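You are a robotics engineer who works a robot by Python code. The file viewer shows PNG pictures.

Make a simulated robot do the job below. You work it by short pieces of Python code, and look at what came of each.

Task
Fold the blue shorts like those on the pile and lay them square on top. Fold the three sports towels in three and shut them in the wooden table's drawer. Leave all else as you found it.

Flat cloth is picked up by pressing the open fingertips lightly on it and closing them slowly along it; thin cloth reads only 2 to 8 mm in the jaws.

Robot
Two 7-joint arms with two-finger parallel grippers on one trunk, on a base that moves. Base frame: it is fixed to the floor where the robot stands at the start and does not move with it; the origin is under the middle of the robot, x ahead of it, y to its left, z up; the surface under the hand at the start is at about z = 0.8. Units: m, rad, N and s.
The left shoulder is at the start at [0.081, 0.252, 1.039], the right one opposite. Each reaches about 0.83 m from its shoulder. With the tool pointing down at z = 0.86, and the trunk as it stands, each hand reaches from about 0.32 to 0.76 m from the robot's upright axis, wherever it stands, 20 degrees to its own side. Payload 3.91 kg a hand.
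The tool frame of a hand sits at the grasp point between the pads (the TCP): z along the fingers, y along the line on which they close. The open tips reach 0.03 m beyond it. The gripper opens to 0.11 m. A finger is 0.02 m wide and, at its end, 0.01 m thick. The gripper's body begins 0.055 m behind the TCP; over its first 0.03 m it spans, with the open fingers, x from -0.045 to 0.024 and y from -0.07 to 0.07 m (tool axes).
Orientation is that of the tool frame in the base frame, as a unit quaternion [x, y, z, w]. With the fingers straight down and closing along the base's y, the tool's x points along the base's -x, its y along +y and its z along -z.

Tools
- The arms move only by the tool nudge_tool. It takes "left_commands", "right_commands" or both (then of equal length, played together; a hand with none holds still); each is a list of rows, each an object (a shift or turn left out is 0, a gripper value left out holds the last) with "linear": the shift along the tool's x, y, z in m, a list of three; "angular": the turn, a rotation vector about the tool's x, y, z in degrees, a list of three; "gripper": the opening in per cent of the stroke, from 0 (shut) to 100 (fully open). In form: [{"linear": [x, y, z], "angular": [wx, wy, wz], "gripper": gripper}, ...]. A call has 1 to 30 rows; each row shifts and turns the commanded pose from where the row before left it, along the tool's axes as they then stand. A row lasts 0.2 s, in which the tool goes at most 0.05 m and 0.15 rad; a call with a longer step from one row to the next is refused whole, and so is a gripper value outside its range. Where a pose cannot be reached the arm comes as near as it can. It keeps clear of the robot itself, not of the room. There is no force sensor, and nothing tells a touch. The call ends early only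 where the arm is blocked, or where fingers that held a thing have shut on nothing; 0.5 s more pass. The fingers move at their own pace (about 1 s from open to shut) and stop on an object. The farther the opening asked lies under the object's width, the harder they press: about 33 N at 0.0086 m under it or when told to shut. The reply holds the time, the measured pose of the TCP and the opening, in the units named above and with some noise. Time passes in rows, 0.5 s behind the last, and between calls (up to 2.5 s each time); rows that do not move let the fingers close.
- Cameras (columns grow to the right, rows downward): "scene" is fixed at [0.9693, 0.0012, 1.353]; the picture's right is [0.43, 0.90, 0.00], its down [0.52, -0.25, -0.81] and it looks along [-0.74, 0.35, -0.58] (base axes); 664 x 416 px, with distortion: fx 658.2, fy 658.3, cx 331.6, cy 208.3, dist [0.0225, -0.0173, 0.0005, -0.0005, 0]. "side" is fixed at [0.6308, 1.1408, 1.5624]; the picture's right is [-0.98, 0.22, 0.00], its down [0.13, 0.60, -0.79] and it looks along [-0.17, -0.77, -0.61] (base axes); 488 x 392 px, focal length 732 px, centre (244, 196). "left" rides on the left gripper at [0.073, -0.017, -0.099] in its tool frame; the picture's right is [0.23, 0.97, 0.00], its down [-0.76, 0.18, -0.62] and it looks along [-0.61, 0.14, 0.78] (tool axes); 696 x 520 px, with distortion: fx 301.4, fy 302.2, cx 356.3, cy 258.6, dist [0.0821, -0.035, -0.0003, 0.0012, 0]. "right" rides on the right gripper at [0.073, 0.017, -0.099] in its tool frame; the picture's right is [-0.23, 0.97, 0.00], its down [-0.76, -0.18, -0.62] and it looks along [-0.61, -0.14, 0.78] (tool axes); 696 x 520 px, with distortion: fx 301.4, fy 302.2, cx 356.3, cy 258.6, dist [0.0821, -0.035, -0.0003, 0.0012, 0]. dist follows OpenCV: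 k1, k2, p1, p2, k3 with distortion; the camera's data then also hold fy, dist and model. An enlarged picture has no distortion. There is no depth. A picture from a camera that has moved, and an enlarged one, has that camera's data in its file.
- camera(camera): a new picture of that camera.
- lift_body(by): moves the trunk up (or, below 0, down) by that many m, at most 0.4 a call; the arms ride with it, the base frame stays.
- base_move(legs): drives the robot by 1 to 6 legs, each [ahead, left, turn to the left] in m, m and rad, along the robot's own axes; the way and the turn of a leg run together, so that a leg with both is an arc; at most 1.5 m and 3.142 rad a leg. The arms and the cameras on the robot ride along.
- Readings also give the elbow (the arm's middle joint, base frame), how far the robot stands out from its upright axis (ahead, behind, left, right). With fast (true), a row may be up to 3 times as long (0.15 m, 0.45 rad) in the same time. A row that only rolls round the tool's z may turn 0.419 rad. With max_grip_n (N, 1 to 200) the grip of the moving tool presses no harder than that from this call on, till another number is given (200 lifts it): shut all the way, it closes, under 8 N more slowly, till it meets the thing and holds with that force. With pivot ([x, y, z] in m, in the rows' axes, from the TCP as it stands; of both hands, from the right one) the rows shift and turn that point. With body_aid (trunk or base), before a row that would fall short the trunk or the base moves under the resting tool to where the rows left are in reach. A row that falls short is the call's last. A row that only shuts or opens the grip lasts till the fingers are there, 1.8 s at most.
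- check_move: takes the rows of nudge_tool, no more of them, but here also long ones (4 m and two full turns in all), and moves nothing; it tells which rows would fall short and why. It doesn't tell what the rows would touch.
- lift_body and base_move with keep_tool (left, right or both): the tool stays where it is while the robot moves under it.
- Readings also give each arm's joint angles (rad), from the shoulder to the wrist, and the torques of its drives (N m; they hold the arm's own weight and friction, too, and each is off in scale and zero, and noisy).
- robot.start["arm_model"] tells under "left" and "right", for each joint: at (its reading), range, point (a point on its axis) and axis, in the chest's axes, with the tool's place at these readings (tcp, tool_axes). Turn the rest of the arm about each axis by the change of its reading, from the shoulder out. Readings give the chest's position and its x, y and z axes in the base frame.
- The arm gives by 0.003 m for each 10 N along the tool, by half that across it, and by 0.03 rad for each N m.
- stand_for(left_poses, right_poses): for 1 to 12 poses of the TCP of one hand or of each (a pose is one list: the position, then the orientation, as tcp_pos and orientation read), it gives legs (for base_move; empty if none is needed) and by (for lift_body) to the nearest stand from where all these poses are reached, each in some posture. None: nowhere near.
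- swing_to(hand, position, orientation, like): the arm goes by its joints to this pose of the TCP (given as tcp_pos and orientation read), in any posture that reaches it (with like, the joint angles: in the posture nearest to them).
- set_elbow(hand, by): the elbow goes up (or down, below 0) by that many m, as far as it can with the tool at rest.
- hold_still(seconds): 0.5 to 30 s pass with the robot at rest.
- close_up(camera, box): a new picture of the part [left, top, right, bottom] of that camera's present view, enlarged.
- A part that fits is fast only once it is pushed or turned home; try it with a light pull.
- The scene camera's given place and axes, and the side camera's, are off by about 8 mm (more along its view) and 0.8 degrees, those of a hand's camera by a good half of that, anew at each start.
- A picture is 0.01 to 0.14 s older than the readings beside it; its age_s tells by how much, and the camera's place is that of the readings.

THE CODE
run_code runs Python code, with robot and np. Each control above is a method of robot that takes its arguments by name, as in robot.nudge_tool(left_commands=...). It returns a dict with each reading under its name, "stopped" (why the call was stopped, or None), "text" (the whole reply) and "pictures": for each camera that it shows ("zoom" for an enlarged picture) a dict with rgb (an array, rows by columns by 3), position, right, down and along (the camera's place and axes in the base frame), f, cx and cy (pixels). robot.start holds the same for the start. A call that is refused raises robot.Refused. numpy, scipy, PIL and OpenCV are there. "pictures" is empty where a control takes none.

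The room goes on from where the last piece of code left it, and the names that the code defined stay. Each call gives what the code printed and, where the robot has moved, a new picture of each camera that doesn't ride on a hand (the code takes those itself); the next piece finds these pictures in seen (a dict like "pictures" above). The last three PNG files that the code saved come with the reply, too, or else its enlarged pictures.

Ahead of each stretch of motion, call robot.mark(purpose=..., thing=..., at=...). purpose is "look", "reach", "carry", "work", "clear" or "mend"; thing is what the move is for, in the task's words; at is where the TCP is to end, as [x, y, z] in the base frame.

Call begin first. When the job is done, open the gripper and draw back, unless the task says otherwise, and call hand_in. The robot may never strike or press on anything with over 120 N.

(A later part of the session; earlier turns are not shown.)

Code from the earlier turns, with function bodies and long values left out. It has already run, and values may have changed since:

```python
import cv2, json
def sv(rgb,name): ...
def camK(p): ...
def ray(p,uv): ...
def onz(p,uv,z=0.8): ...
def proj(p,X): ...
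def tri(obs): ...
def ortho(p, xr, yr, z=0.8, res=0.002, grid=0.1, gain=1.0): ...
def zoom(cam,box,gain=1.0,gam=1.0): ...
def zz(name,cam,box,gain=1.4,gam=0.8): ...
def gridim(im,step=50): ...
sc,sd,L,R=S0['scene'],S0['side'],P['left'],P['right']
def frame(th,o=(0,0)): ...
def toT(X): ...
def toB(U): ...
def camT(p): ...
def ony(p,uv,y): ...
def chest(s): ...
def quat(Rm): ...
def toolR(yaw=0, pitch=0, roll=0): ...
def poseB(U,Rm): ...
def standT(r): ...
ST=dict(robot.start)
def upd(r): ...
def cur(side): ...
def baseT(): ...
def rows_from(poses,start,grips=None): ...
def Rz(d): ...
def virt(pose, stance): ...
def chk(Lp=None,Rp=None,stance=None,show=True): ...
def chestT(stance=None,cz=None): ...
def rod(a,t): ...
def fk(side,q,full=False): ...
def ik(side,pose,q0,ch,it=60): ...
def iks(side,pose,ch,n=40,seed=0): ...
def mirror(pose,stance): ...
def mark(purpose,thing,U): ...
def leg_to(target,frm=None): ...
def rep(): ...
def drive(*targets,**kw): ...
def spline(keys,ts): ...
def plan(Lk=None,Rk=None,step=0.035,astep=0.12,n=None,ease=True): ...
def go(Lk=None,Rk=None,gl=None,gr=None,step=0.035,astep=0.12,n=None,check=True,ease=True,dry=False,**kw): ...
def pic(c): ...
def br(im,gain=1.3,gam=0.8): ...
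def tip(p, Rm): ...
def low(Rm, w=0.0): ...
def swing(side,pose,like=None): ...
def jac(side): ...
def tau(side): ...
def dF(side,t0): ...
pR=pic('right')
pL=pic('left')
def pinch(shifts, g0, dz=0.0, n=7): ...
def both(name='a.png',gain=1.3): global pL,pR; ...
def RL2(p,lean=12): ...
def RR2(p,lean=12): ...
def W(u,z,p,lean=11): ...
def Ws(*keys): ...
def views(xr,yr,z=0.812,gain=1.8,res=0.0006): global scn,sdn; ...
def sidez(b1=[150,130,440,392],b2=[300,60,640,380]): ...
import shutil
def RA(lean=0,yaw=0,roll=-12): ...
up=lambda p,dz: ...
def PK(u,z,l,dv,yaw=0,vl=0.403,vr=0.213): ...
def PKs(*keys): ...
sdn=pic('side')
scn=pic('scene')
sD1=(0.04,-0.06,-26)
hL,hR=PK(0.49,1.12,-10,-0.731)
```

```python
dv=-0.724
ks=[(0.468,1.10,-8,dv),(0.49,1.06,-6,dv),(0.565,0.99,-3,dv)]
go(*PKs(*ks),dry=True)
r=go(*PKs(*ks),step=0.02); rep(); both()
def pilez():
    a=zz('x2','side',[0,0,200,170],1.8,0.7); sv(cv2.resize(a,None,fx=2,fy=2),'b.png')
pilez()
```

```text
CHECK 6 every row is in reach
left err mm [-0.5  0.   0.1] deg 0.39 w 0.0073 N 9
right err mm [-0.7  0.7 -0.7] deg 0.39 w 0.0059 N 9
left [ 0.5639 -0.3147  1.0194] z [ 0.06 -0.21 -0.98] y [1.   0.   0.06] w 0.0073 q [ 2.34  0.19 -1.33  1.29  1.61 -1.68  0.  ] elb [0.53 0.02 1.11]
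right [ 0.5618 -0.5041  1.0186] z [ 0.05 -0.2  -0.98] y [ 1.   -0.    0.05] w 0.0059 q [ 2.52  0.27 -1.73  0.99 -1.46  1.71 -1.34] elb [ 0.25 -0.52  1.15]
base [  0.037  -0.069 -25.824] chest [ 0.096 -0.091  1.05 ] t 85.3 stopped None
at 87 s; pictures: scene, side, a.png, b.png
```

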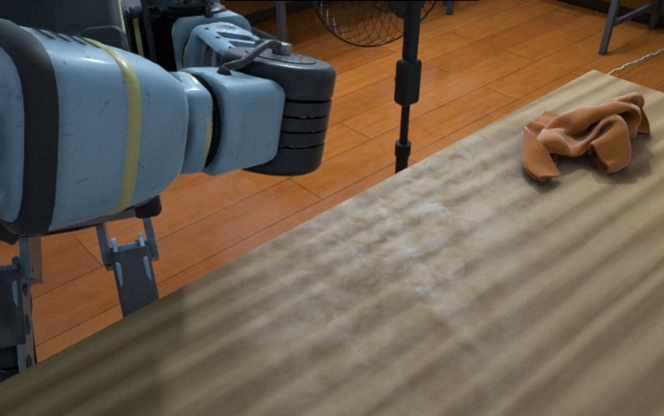

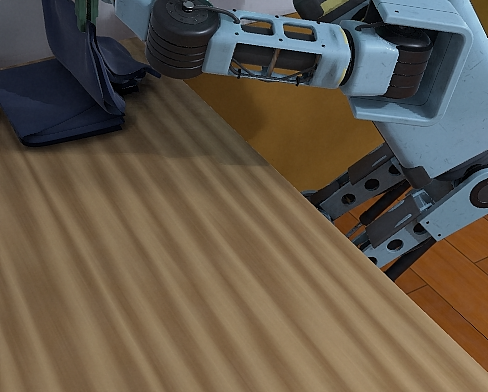

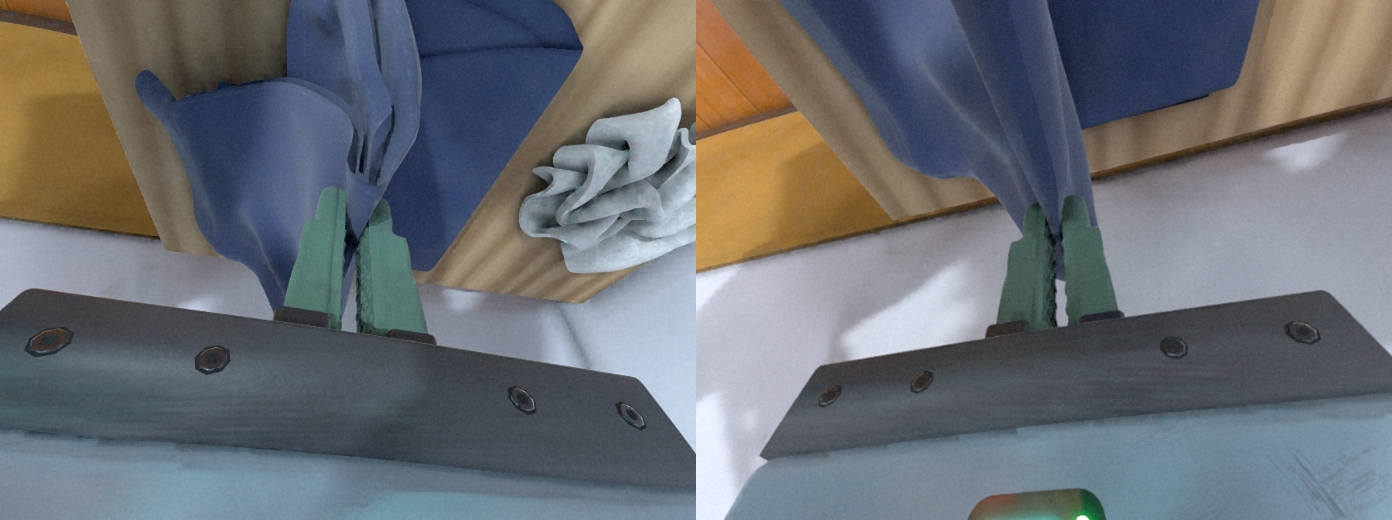

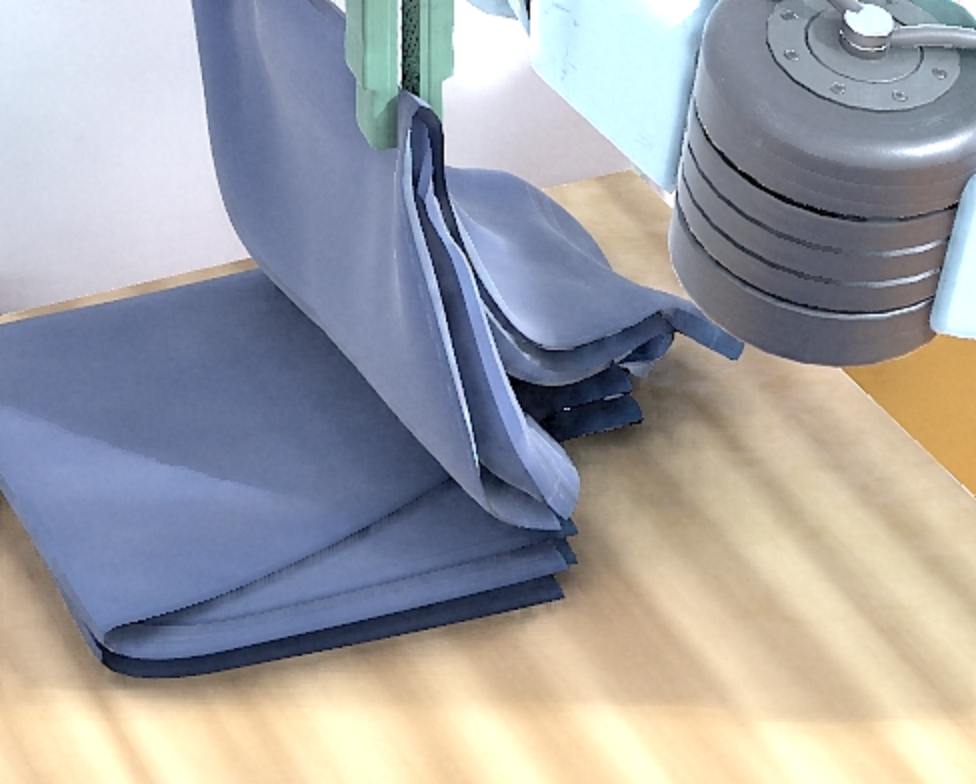

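```python
b=tuple(baseT())
for sD2 in [(0.17,-0.09,-26),(0.19,-0.08,-27),(0.20,-0.06,-28)]:
    keys=[(0.635,0.93,-8,dv,b),(0.635,0.93,-8,dv,sD2),(0.709,0.845,12,dv,sD2)]
    Lp,Rp=PKs(*[k[:4] for k in keys]); print(sD2); chk(Lp,Rp,[k[-1] for k in keys])
    q=ST['right_joint angles']
    for p,k in zip(Rp,keys):
        q,e,pts=ik('right',p,q,chestT(k[-1])); print(q.round(2),round(e,4),pts[3].round(2),pts[5].round(2))
```

```text
(0.17, -0.09, -26)
every row is in reach
[ 2.38  0.07 -1.75  0.62 -1.53  1.54 -1.47] 0.0 [ 0.3  -0.46  1.11] [ 0.6  -0.47  1.14]
[ 2.5   0.53 -1.75  1.56 -1.53  1.56 -1.01] 0.0 [ 0.33 -0.6   1.13] [ 0.6  -0.47  1.14]
[ 2.26 -0.   -1.86  0.57 -1.46  1.73 -1.51] 0.0002 [ 0.44 -0.46  1.07] [ 0.75 -0.47  1.06]
(0.19, -0.08, -27)
every row is in reach
[ 2.38  0.07 -1.75  0.62 -1.53  1.54 -1.47] 0.0 [ 0.3  -0.46  1.11] [ 0.6  -0.47  1.14]
[ 2.51  0.57 -1.75  1.62 -1.53  1.56 -1.  ] 0.0 [ 0.33 -0.6   1.14] [ 0.6  -0.47  1.14]
[ 2.29  0.08 -1.86  0.74 -1.45  1.72 -1.44] 0.0 [ 0.45 -0.48  1.07] [ 0.75 -0.47  1.06]
(0.2, -0.06, -28)
every row is in reach
[ 2.38  0.07 -1.75  0.62 -1.53  1.54 -1.47] 0.0 [ 0.3  -0.46  1.11] [ 0.6  -0.47  1.14]
[ 2.51  0.6  -1.76  1.62 -1.53  1.56 -1.05] 0.0 [ 0.32 -0.59  1.13] [ 0.6  -0.47  1.14]
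[ 2.29  0.1  -1.86  0.75 -1.46  1.71 -1.47] 0.0 [ 0.44 -0.48  1.07] [ 0.75 -0.47  1.06]
at 90 s; pictures: scene, side
```

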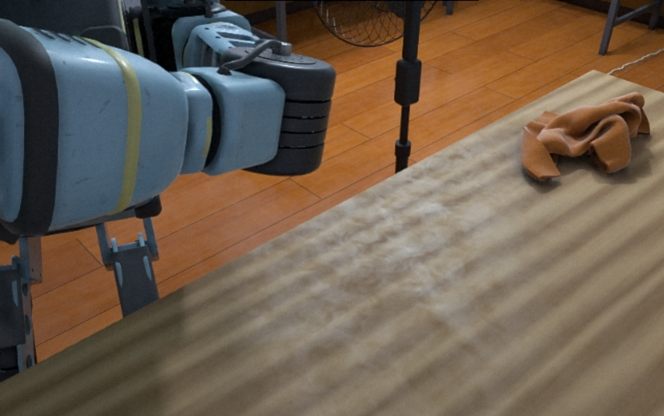

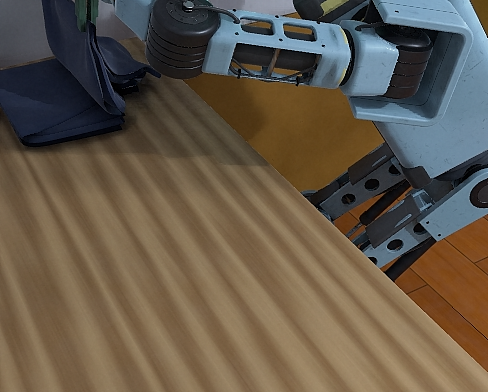

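```python
r=go(*PKs((0.635,0.93,-8,dv)),step=0.02)
r=drive((0.165,-0.085,-26),keep_tool='both'); rep()
both(); pilez()
```

```text
left err mm [-0.2 -0.3 -0.2] deg 0.36 w 0.0073 N 5
right err mm [-0.8  0.3 -1.1] deg 0.32 w 0.0059 N 5
left [ 0.6295 -0.312   0.9588] z [ 0.14 -0.21 -0.97] y [0.99 0.01 0.14] w 0.0073 q [ 2.26  0.26 -1.39  1.66  1.5  -1.6   0.27] elb [0.66 0.02 1.08]
right [ 0.6286 -0.5012  0.9588] z [ 0.14 -0.2  -0.97] y [0.99 0.   0.14] w 0.0059 q [ 2.51  0.52 -1.78  1.53 -1.51  1.54 -1.03] elb [ 0.32 -0.59  1.14]
base [  0.168  -0.08  -25.881] chest [ 0.221 -0.105  1.051] t 97.6 stopped None
at 98 s; pictures: scene, side, a.png, b.png
```

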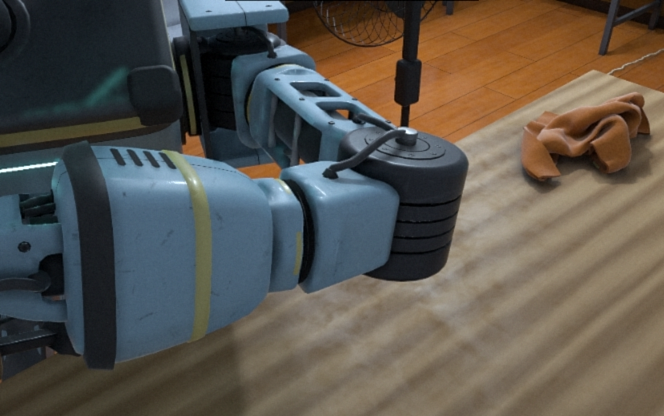

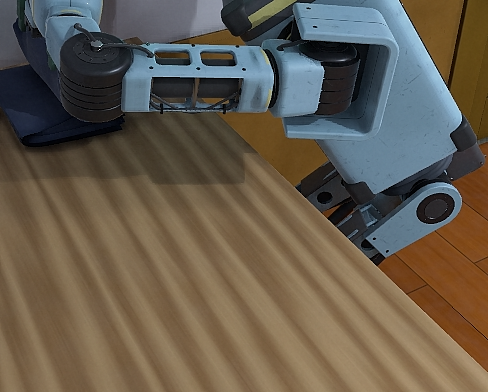

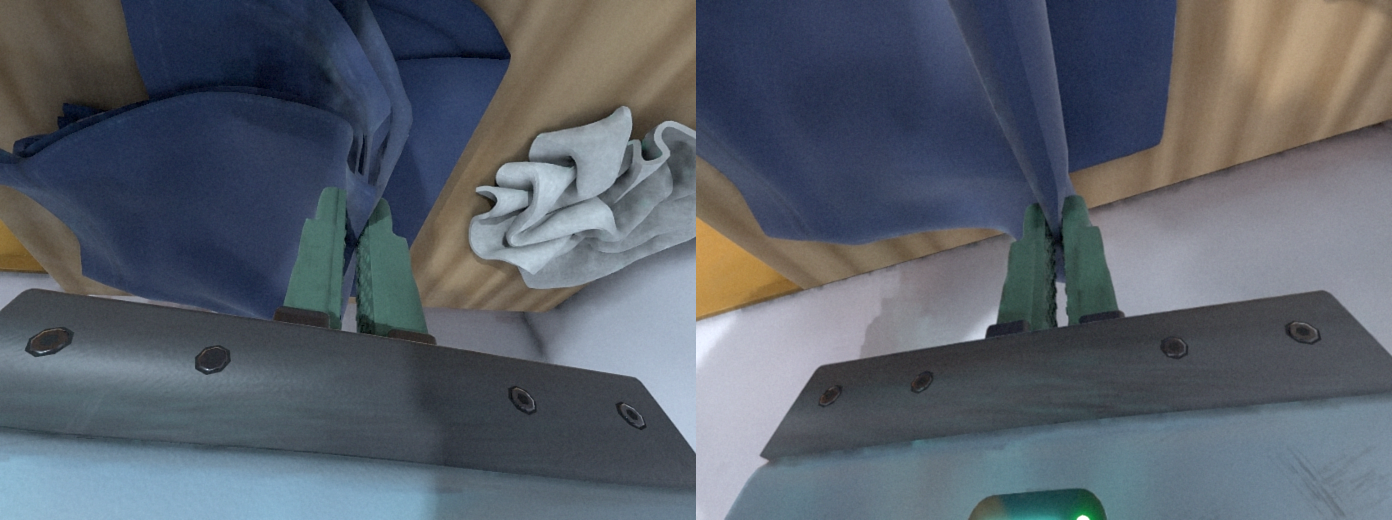

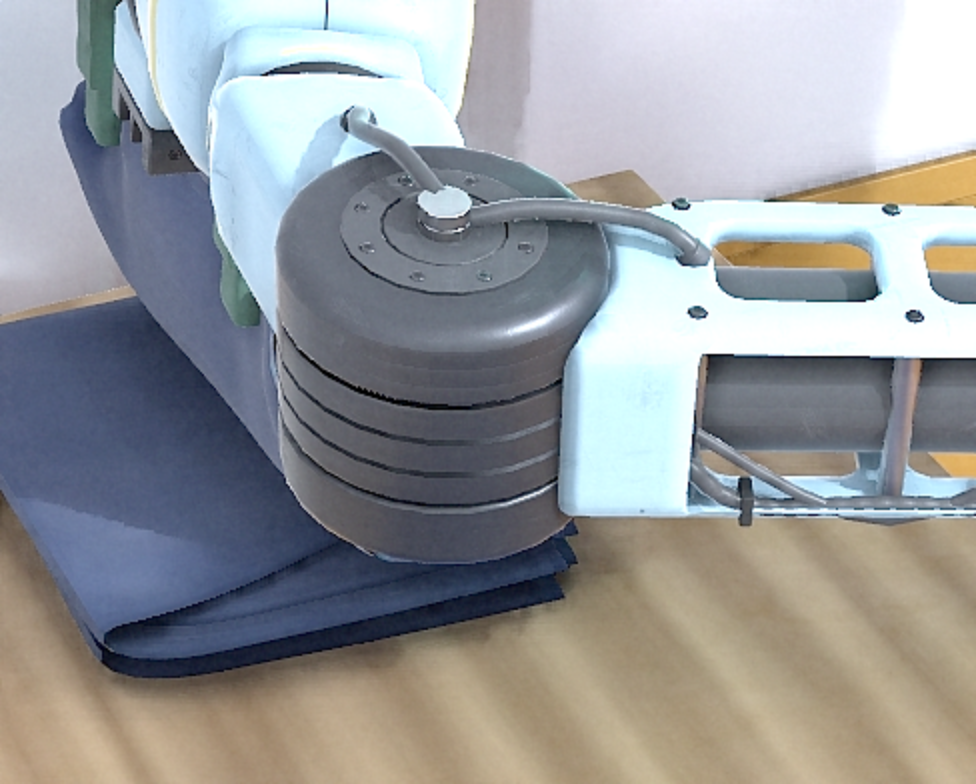

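```python
ks=[(0.685,0.89,2,dv),(0.712,0.852,10,dv)]
r=go(*PKs(*ks),step=0.015); rep(); both(); pilez()
sv(np.hstack([ortho(p,(0.36,0.85),(-0.65,-0.18),z=0.835,res=0.0008,grid=0.05,gain=1.8) for p in (pL,pR)]),'o.png')
```

```text
left err mm [-1.1 -0.1  0.6] deg 0.38 w 0.0073 N 8
right err mm [-1.3  1.   1.4] deg 0.51 w 0.0059 N 8
left [ 0.717  -0.3149  0.8815] z [-0.17 -0.21 -0.96] y [ 0.98  0.   -0.17] w 0.0073 q [ 2.07  0.25 -1.34  1.21  1.63 -1.55 -0.15] elb [0.66 0.02 1.02]
right [ 0.7148 -0.5038  0.8823] z [-0.17 -0.2  -0.96] y [ 0.98  0.   -0.18] w 0.0059 q [ 2.26 -0.03 -1.85  0.48 -1.47  1.72 -1.56] elb [ 0.44 -0.45  1.07]
base [  0.168  -0.08  -25.881] chest [ 0.22  -0.105  1.05 ] t 100.2 stopped None
at 100 s; pictures: scene, side, a.png, b.png, o.png
```

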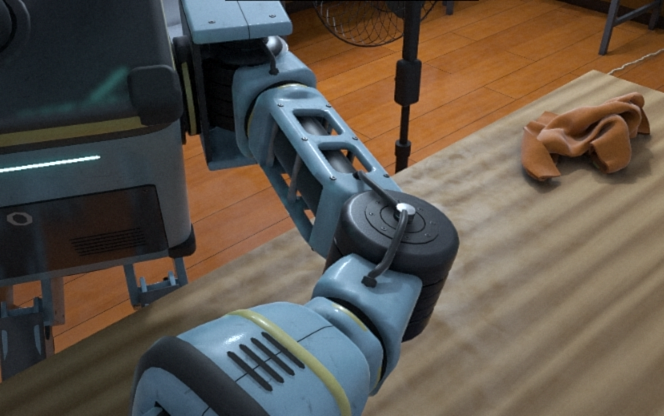

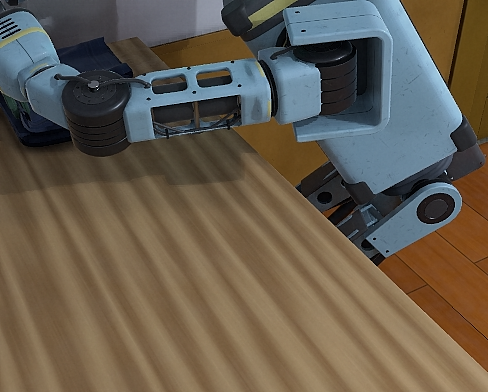

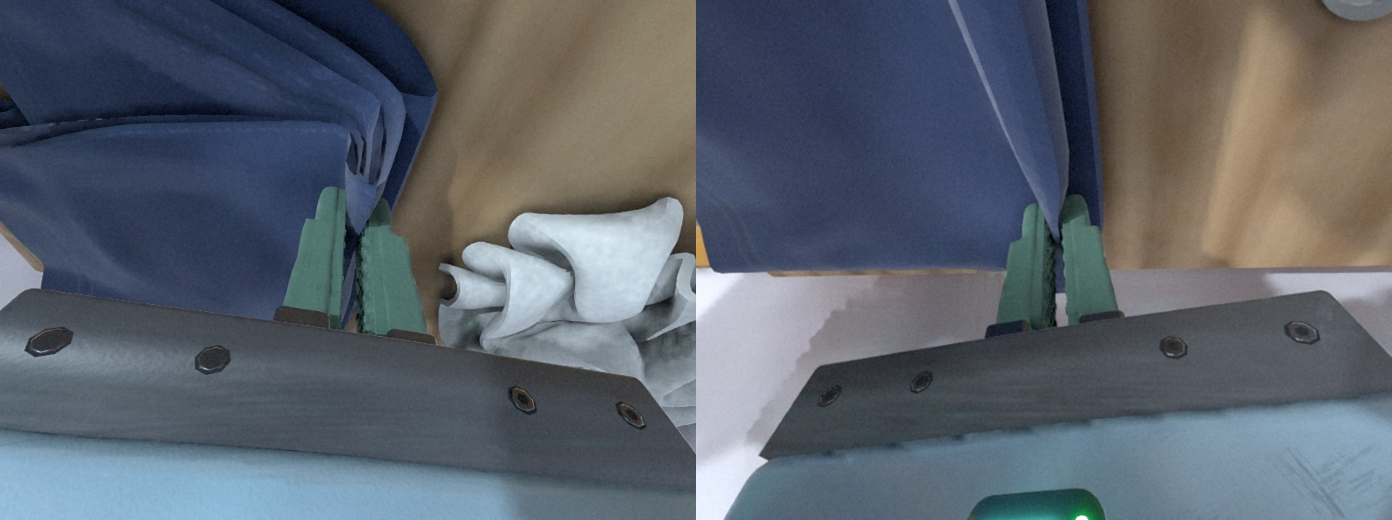

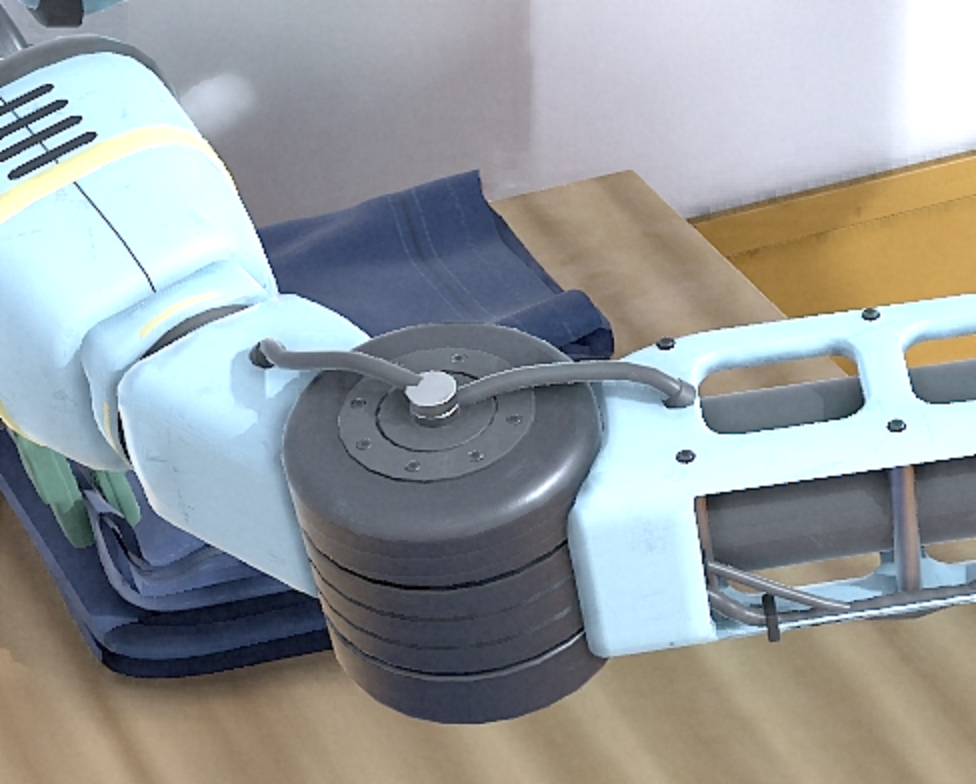

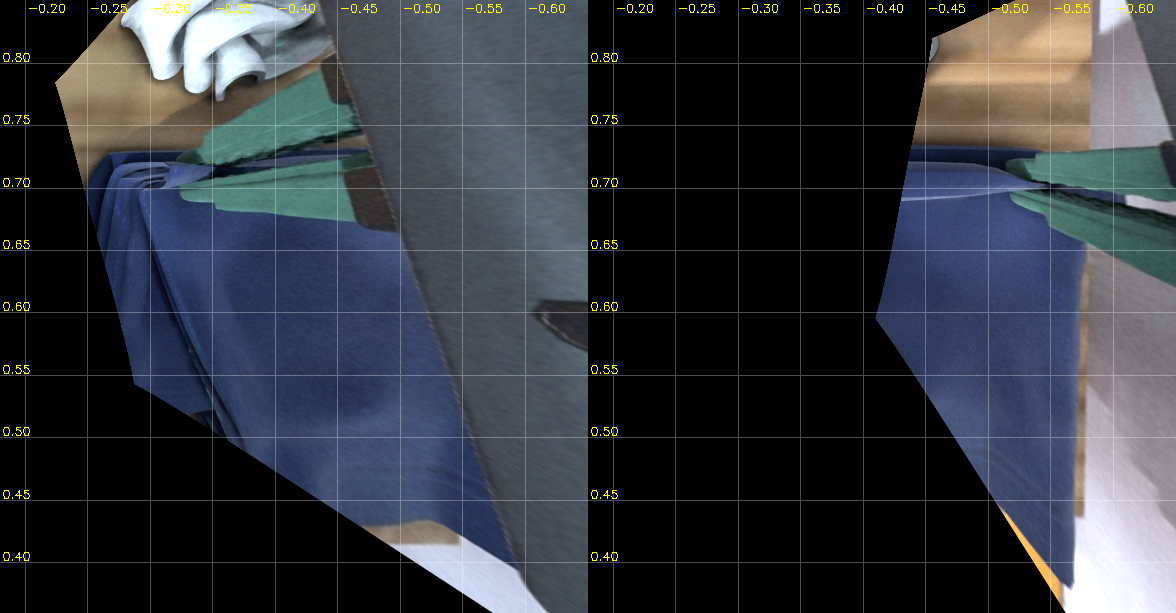

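```python
mark('clear','blue shorts',PK(0.70,0.96,-5,dv)[0][0])
ks=[(0.722,0.853,6,dv),(0.738,0.875,1,dv),(0.742,0.905,-3,dv),(0.70,0.97,-3,dv)]
go(*PKs(*ks),dry=True)
r=go(*PKs(*ks[:3]),gl=[18,42,45,45],gr=[18,42,45,45],n=7)
r=go(*PKs(ks[3])); rep(); both(gain=1.6); pilez()
sv(np.hstack([ortho(p,(0.36,0.85),(-0.65,-0.18),z=0.84,res=0.0008,grid=0.05,gain=1.8) for p in (pL,pR)]),'o.png')
```

```text
CHECK 5 every row is in reach
left err mm [-0.1  0.1 -0.2] deg 0.43 w 0.05 N 7
right err mm [0.4 0.3 0.6] deg 0.46 w 0.05 N 7
left err mm [-0.6 -0.2  0.1] deg 0.27 w 0.05 N 3
right err mm [0.1 0.3 0.6] deg 0.13 w 0.05 N 3
left [ 0.6988 -0.315   0.9994] z [ 0.06 -0.21 -0.98] y [1.   0.   0.06] w 0.05 q [ 2.31  0.24 -1.34  1.34  1.6  -1.66 -0.01] elb [0.66 0.02 1.1 ]
right [ 0.6976 -0.5045  0.9999] z [ 0.05 -0.21 -0.98] y [ 1.   -0.    0.05] w 0.05 q [ 2.5   0.23 -1.76  0.97 -1.45  1.68 -1.32] elb [ 0.39 -0.52  1.14]
base [  0.168  -0.08  -25.881] chest [ 0.22  -0.105  1.05 ] t 103.1 stopped None
at 103 s; pictures: scene, side, a.png, b.png, o.png
```

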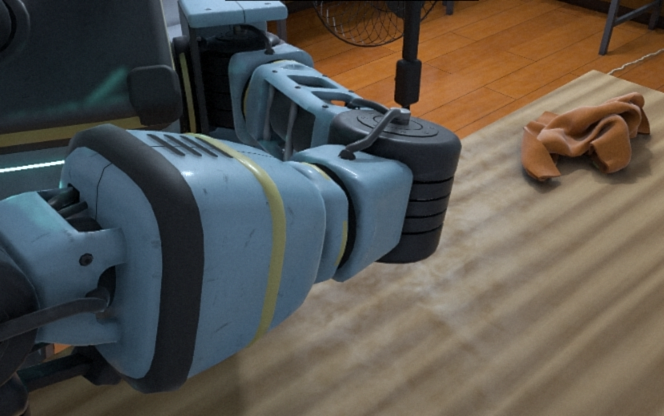

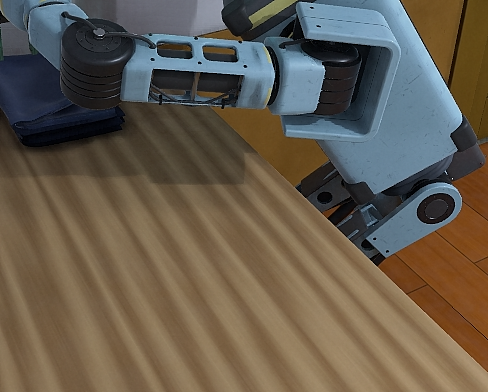

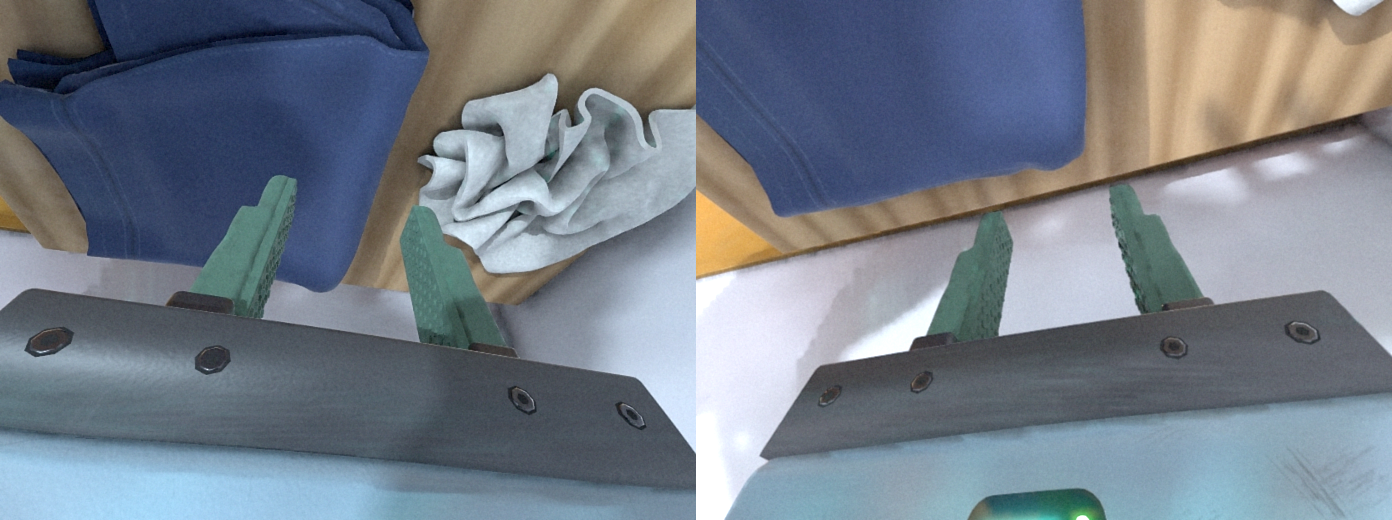

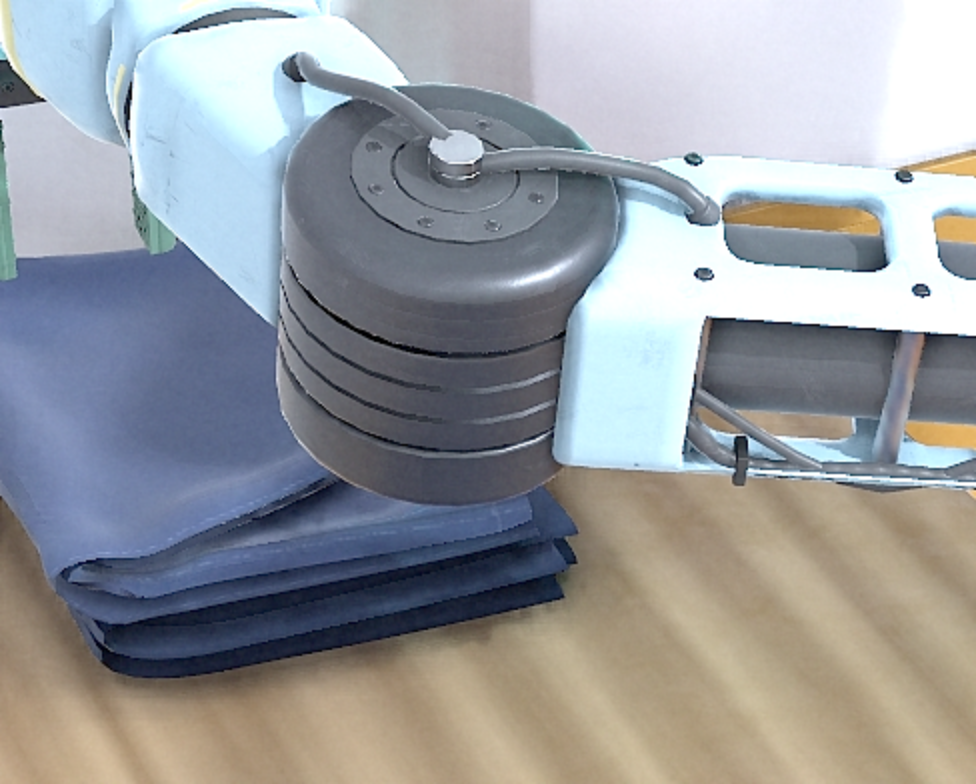

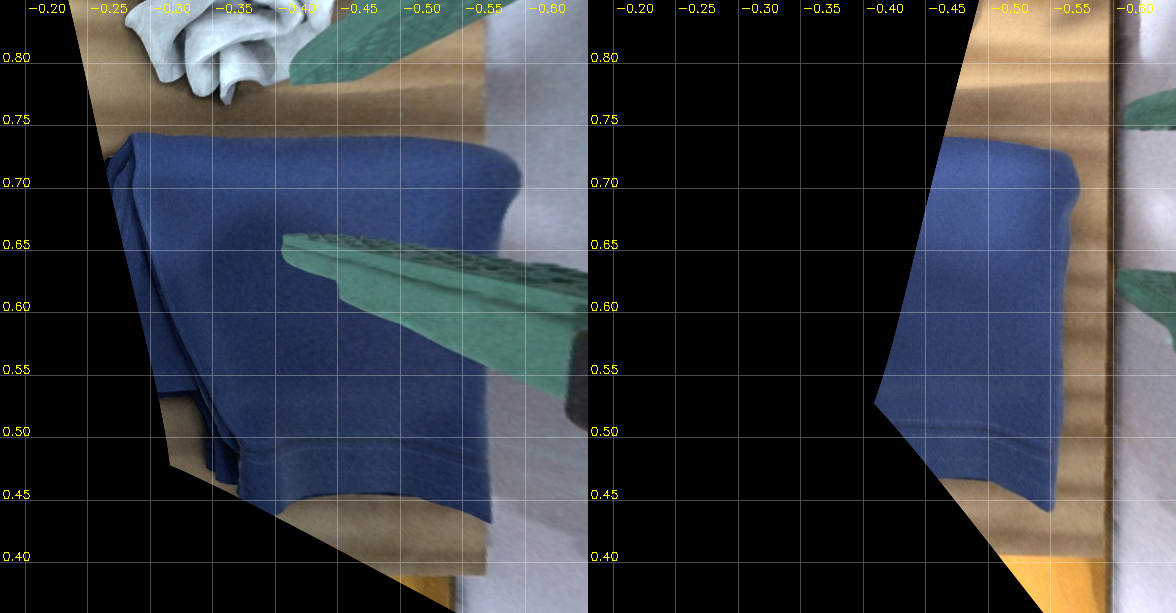

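```python
def rel(p,Rm,stance=None):
    b=baseT() if stance is None else stance
    return Rz(b[2])@np.array(p,float)+[b[0],b[1],0], Rz(b[2])@Rm
mark('clear','blue shorts',[0.4,0.1,1.0])
r=drive((-0.2,0.12,0)); rep()
pilez(); shutil.copy('b.png','p.png')
lk=rel([0.50,0.33,1.10],toolR(35,48)); rk=rel([0.52,-0.15,1.10],toolR(0,48))
go([lk],[rk],dry=True)
```

```text
left [0.3782 0.1496 0.9994] z [ 0.14 -0.16 -0.98] y [0.89 0.45 0.05] w 0.05 q [ 2.31  0.24 -1.34  1.34  1.6  -1.66 -0.01] elb [0.19 0.43 1.1 ]
right [ 0.4628 -0.02    0.9995] z [ 0.14 -0.16 -0.98] y [0.89 0.45 0.05] w 0.05 q [ 2.5   0.23 -1.76  0.97 -1.45  1.68 -1.32] elb [ 0.19 -0.17  1.15]
base [-0.205  0.116  1.048] chest [-0.143  0.12   1.05 ] t 106.0 stopped None
CHECK 15 every row is in reach
at 106 s; pictures: scene, side, b.png, p.png
```

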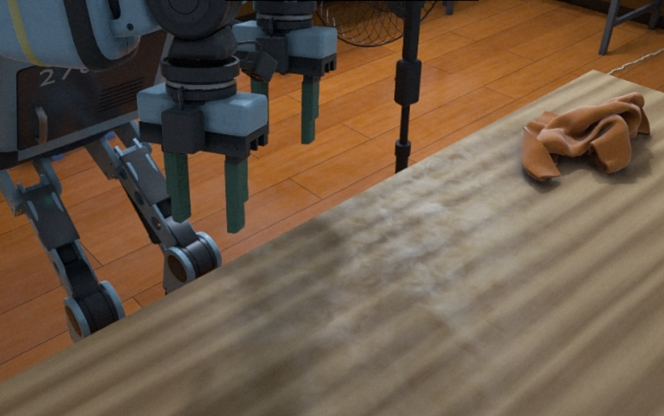

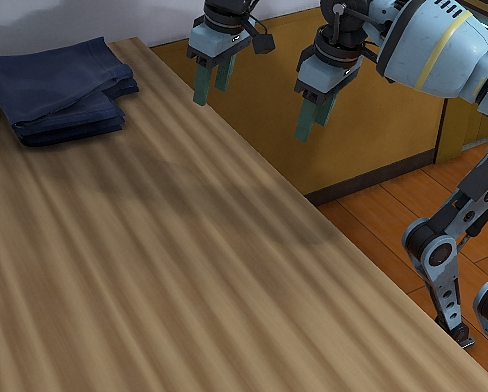

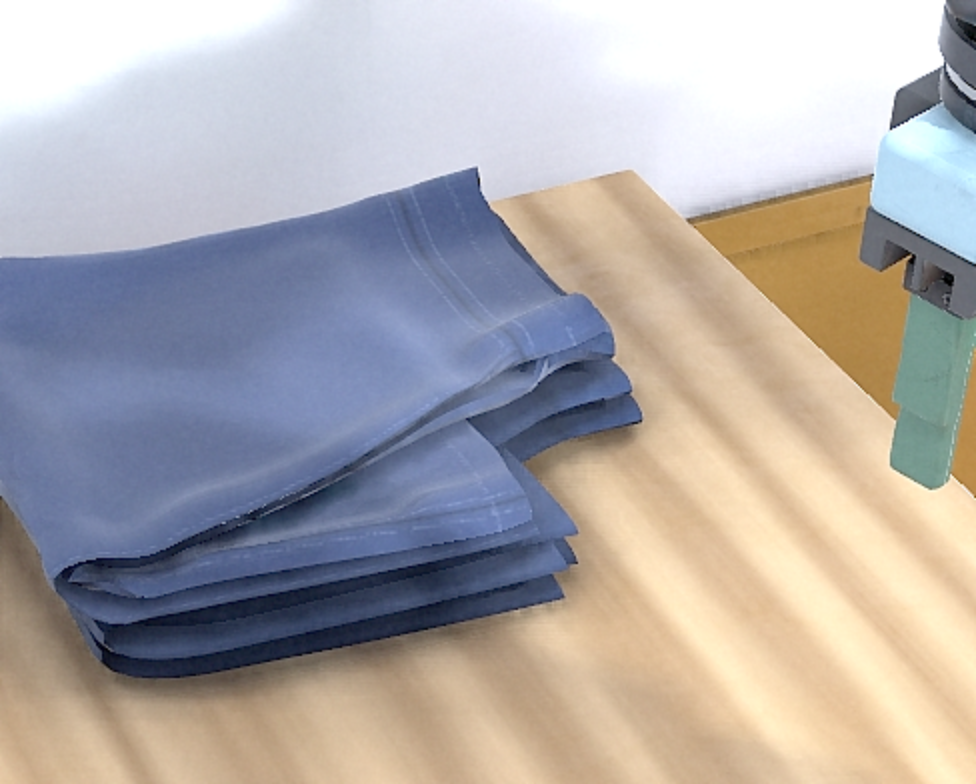

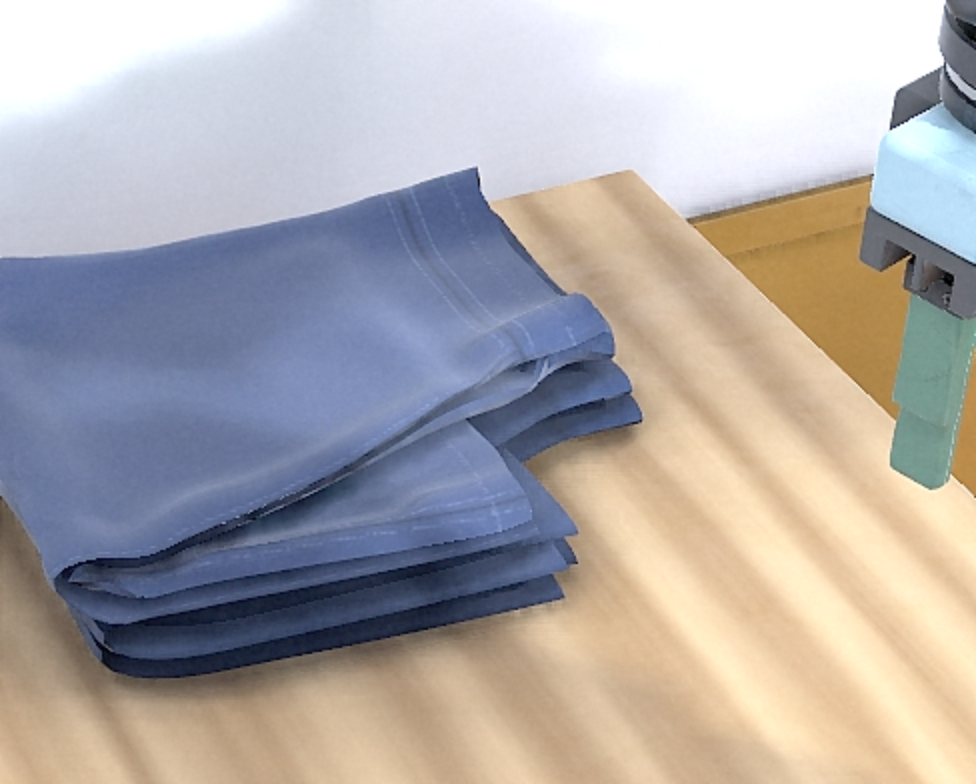

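```python
lk=rel([0.47,0.36,1.08],toolR(42,48)); rk=rel([0.52,-0.25,1.08],toolR(-15,48))
mark('look','sports towels',lk[0])
r=go([lk],[rk],gl=100,gr=100,astep=0.135); rep()
def upright(p,gain=1.2,hf=105,vf=75,f=420,yaw=None,pitch=None):
    # a level, undistorted view from the same place
    a=np.array(p['along']); y=np.arctan2(a[1],a[0]) if yaw is None else np.radians(yaw); t=np.radians(-18 if pitch is None else pitch)
    al=np.array([np.cos(y)*np.cos(t),np.sin(y)*np.cos(t),np.sin(t)]); ri=np.array([np.sin(y),-np.cos(y),0]); dn=np.cross(al,ri)
    Wd,H=int(2*f*np.tan(np.radians(hf/2))),int(2*f*np.tan(np.radians(vf/2)))
    q={'position':np.array(p['position']),'right':ri,'down':dn,'along':al,'f':f,'cx':Wd/2,'cy':H/2}
    U,V=np.meshgrid(np.arange(Wd),np.arange(H)); D=al+((U.ravel()-Wd/2)/f)[:,None]*ri+((V.ravel()-H/2)/f)[:,None]*dn
    uv=proj(p,q['position']+D).astype(np.float32)
    q['rgb']=br(cv2.remap(np.asarray(p['rgb']).astype(np.uint8),uv[:,0].reshape(U.shape),uv[:,1].reshape(U.shape),cv2.INTER_CUBIC),gain)
    return q
both(); uL,uR=upright(pL),upright(pR); sv(gridim(uL['rgb'],100),'a.png'); sv(gridim(uR['rgb'],100),'b.png')
```

```text
left err mm [-0.8 -0.1 -0.3] deg 0.28 w 0.1099 N 15
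right err mm [ 0.  -0.  -0.1] deg 0.22 w 0.1099 N 15
left [0.2575 0.484  1.0797] z [ 0.54  0.51 -0.67] y [-0.68  0.73  0.  ] w 0.1099 q [ 2.62  1.08 -1.49  2.25  1.19 -2.01  1.65] elb [0.03 0.66 1.12]
right [ 0.3194 -0.125   1.0799] z [ 0.72 -0.18 -0.67] y [0.24 0.97 0.  ] w 0.1099 q [ 2.67  0.92 -1.58  2.18 -1.93  1.66 -1.68] elb [ 0.08 -0.38  1.15]
base [-0.205  0.116  1.105] chest [-0.143  0.12   1.05 ] t 109.4 stopped None
at 109 s; pictures: scene, side, a.png, b.png
```

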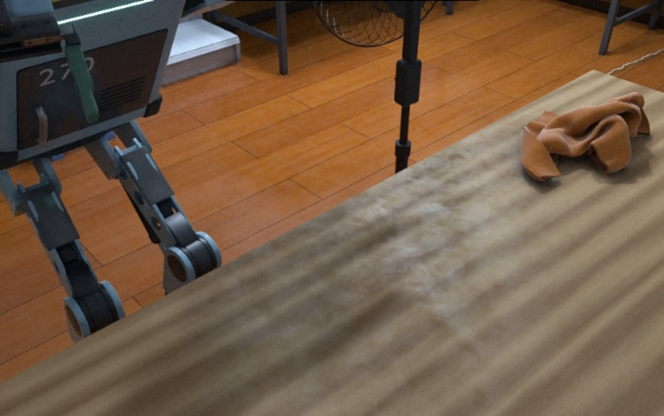

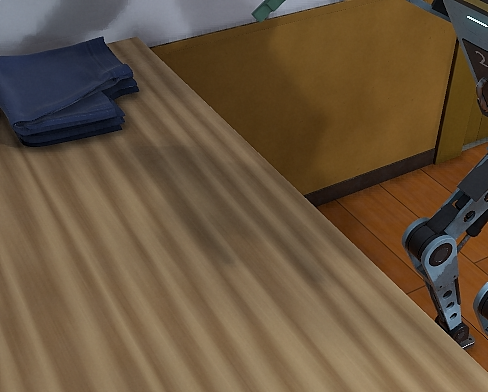

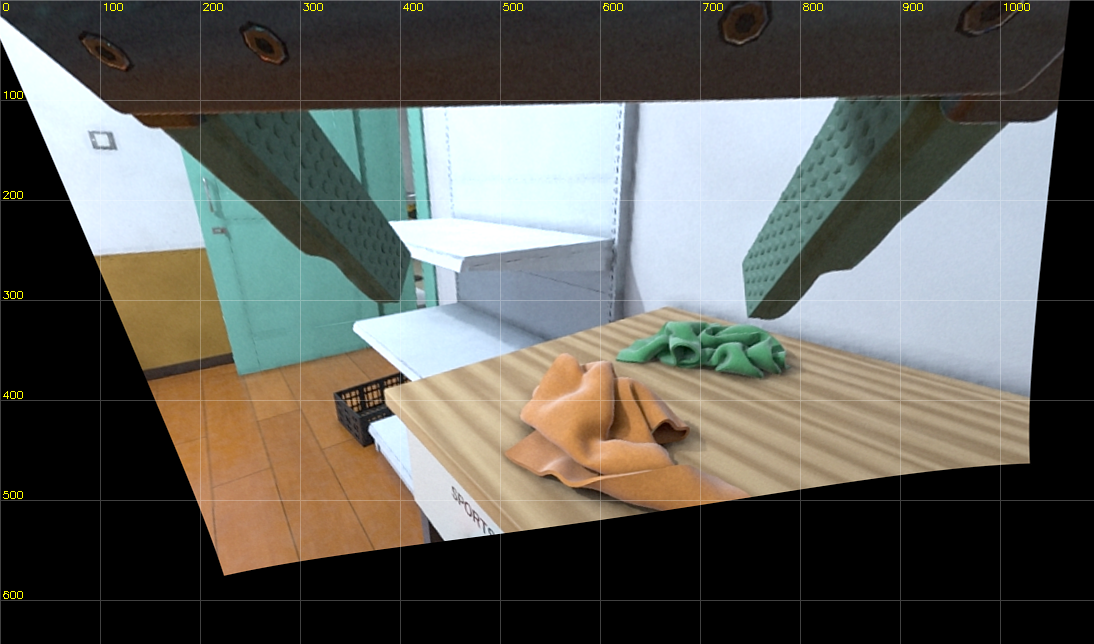

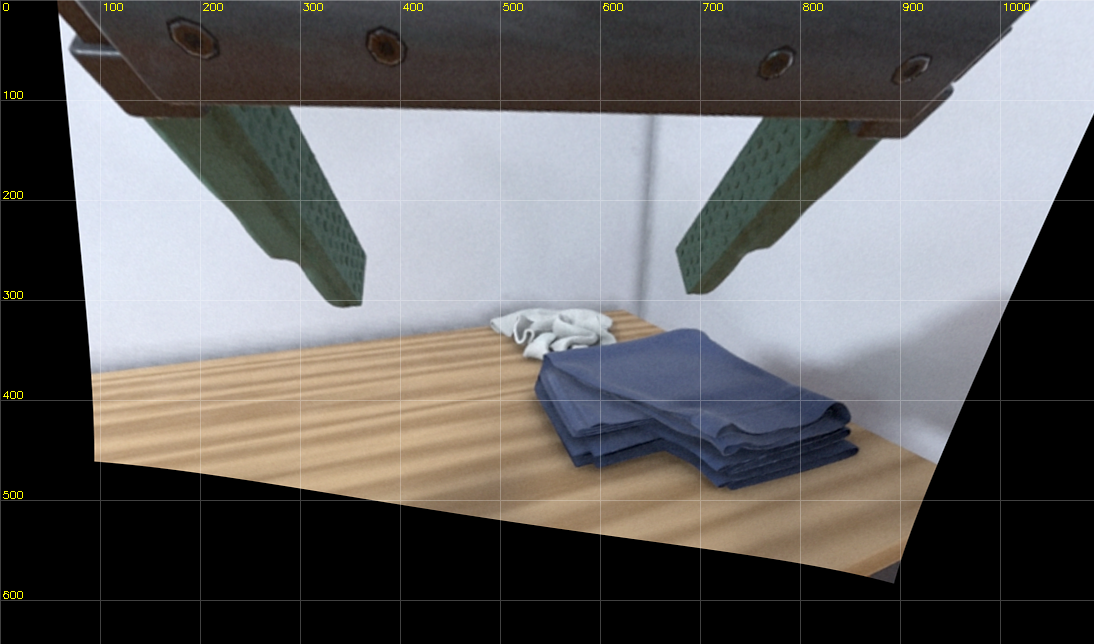

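```python
scT=camT(sc)
for n,uv in {'stool legs':[(57,160),(112,138),(22,135)],'crate':[(0,133),(18,128)],'shelf base':[(165,84),(240,62)],'leg':[(283,74),(450,14)],'chair':[(603,54)]}.items(): print(n,onz(scT,uv,0).round(2))
print('left crate',onz(uL,[(363,445),(335,420)],0).round(2),'shelf',onz(uL,[(378,450)],0).round(2),'wall',onz(uL,[(150,378),(240,375)],0).round(2))
a=zz('x1','scene',[150,0,470,200],1.4,0.7); b=zz('x2','scene',[464,0,664,125],1.4,0.7); sv(np.hstack([a,b]),'a.png')
print(ST['stands out'])
```

```text
stool legs [[-1.45  0.42  0.  ]
 [-1.47  0.67  0.  ]
 [-1.74  0.4   0.  ]]
crate [[-1.82  0.34  0.  ]
 [-1.81  0.41  0.  ]]
shelf base [[-1.78  1.1   0.  ]
 [-1.76  1.53  0.  ]]
leg [[-1.49  1.6   0.  ]
 [-1.49  2.89  0.  ]]
chair [-0.55  3.    0.  ]
left crate [[0.55 2.14 0.  ]
 [0.51 2.44 0.  ]] shelf [0.59 2.06 0.  ] wall [[-0.23  3.65  0.  ]
 [ 0.19  3.36  0.  ]]
[0.56, 0.32, 0.6, 0.56]
at 109 s; pictures: a.png
```

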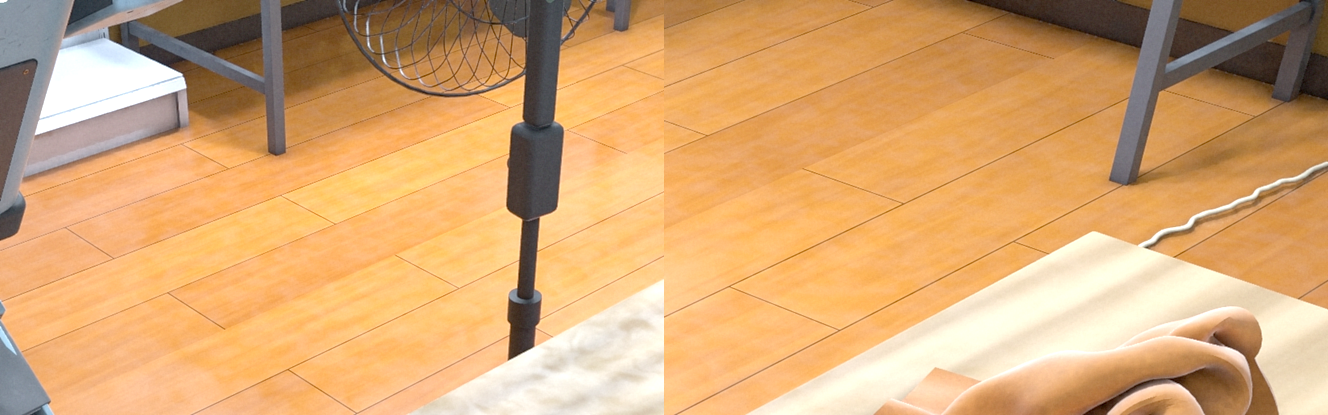

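```python
mark('look','sports towels',[-1.3,0.4,1.08])
r=drive((-0.75,0.04,0),(-0.85,0.12,125)); rep()
both(); uL,uR=upright(pL),upright(pR); sv(gridim(uL['rgb'],100),'a.png'); sv(gridim(uR['rgb'],100),'b.png')
```

```text
left [-1.3768  0.3666  1.0798] z [-0.7   0.24 -0.67] y [-0.33 -0.95  0.  ] w 0.1099 q [ 2.62  1.08 -1.49  2.25  1.19 -2.01  1.65] elb [-1.42  0.08  1.12]
right [-0.8684  0.7077  1.0798] z [-0.18  0.72 -0.67] y [-0.97 -0.24  0.  ] w 0.1099 q [ 2.67  0.92 -1.58  2.18 -1.93  1.66 -1.68] elb [-0.54  0.61  1.15]
base [ -0.838   0.129 118.906] chest [-0.867  0.184  1.05 ] t 117.5 stopped None
at 118 s; pictures: scene, side, a.png, b.png
```

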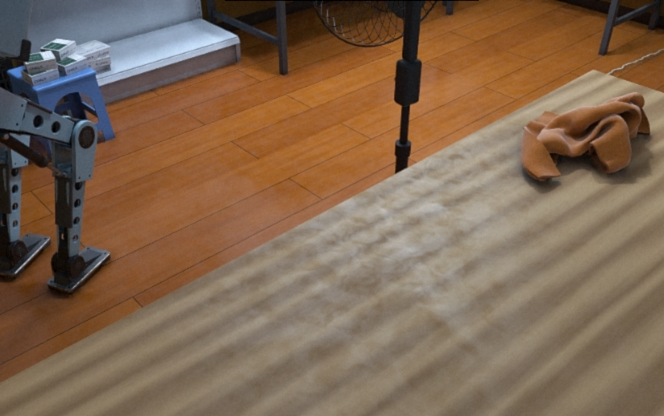

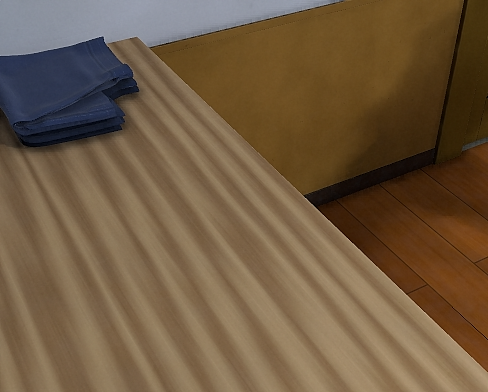

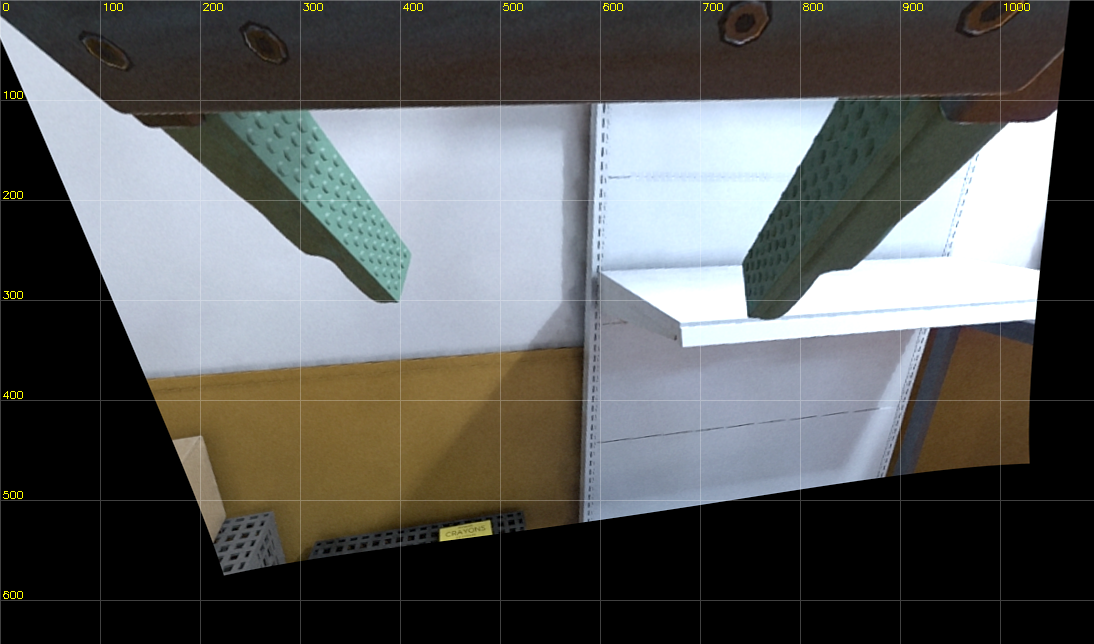

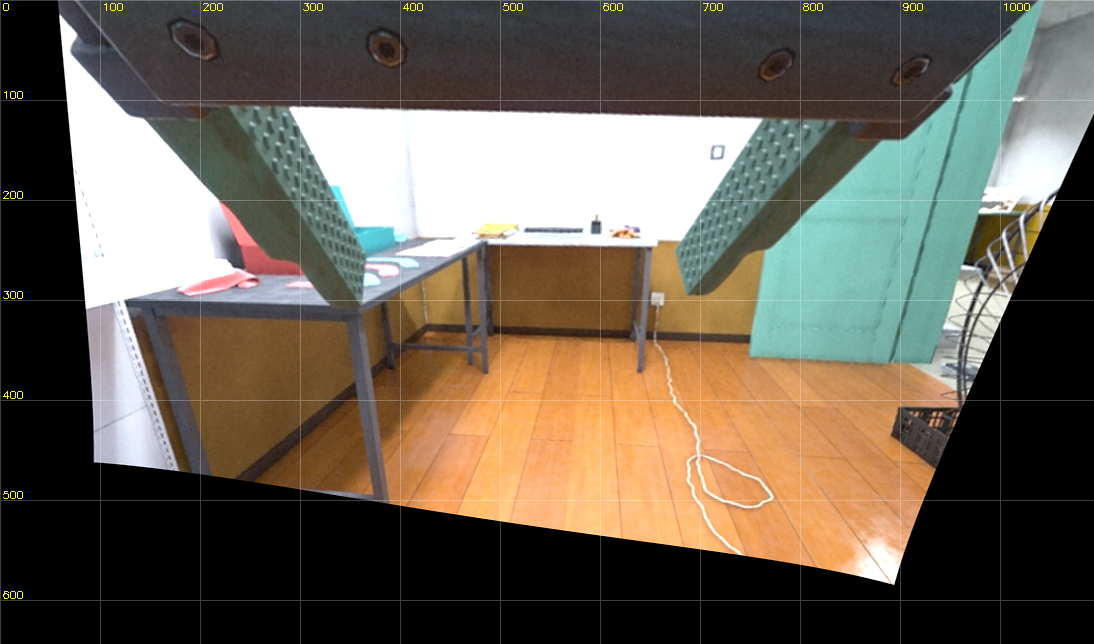

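```python
def zat(cam,p_up,uv,half=50,gain=1.0,gam=0.9,name='z'):
    # enlarged, turned upright, around a point of an upright view
    p=pL if cam=='left' else pR
    c,v=ray(p_up,uv); u0,v0=proj(p,c+v[0])[0]
    hw,hh=half,half*0.745
    u0=np.clip(u0,hw,696-hw); v0=np.clip(v0,hh,520-hh)
    im=zz(name,cam,[u0-hw,v0-hh,u0+hw,v0+hh],gain,gam); return im[::-1,::-1].copy()
a=zat('right',uR,(230,275),60); b=zat('right',uR,(410,255),58); c=zat('right',uR,(560,235),60); d=zat('right',uR,(990,230),58)
sv(np.vstack([np.hstack([a,b]),np.hstack([c,d])]),'a.png')
```

```text
at 118 s; pictures: a.png
```

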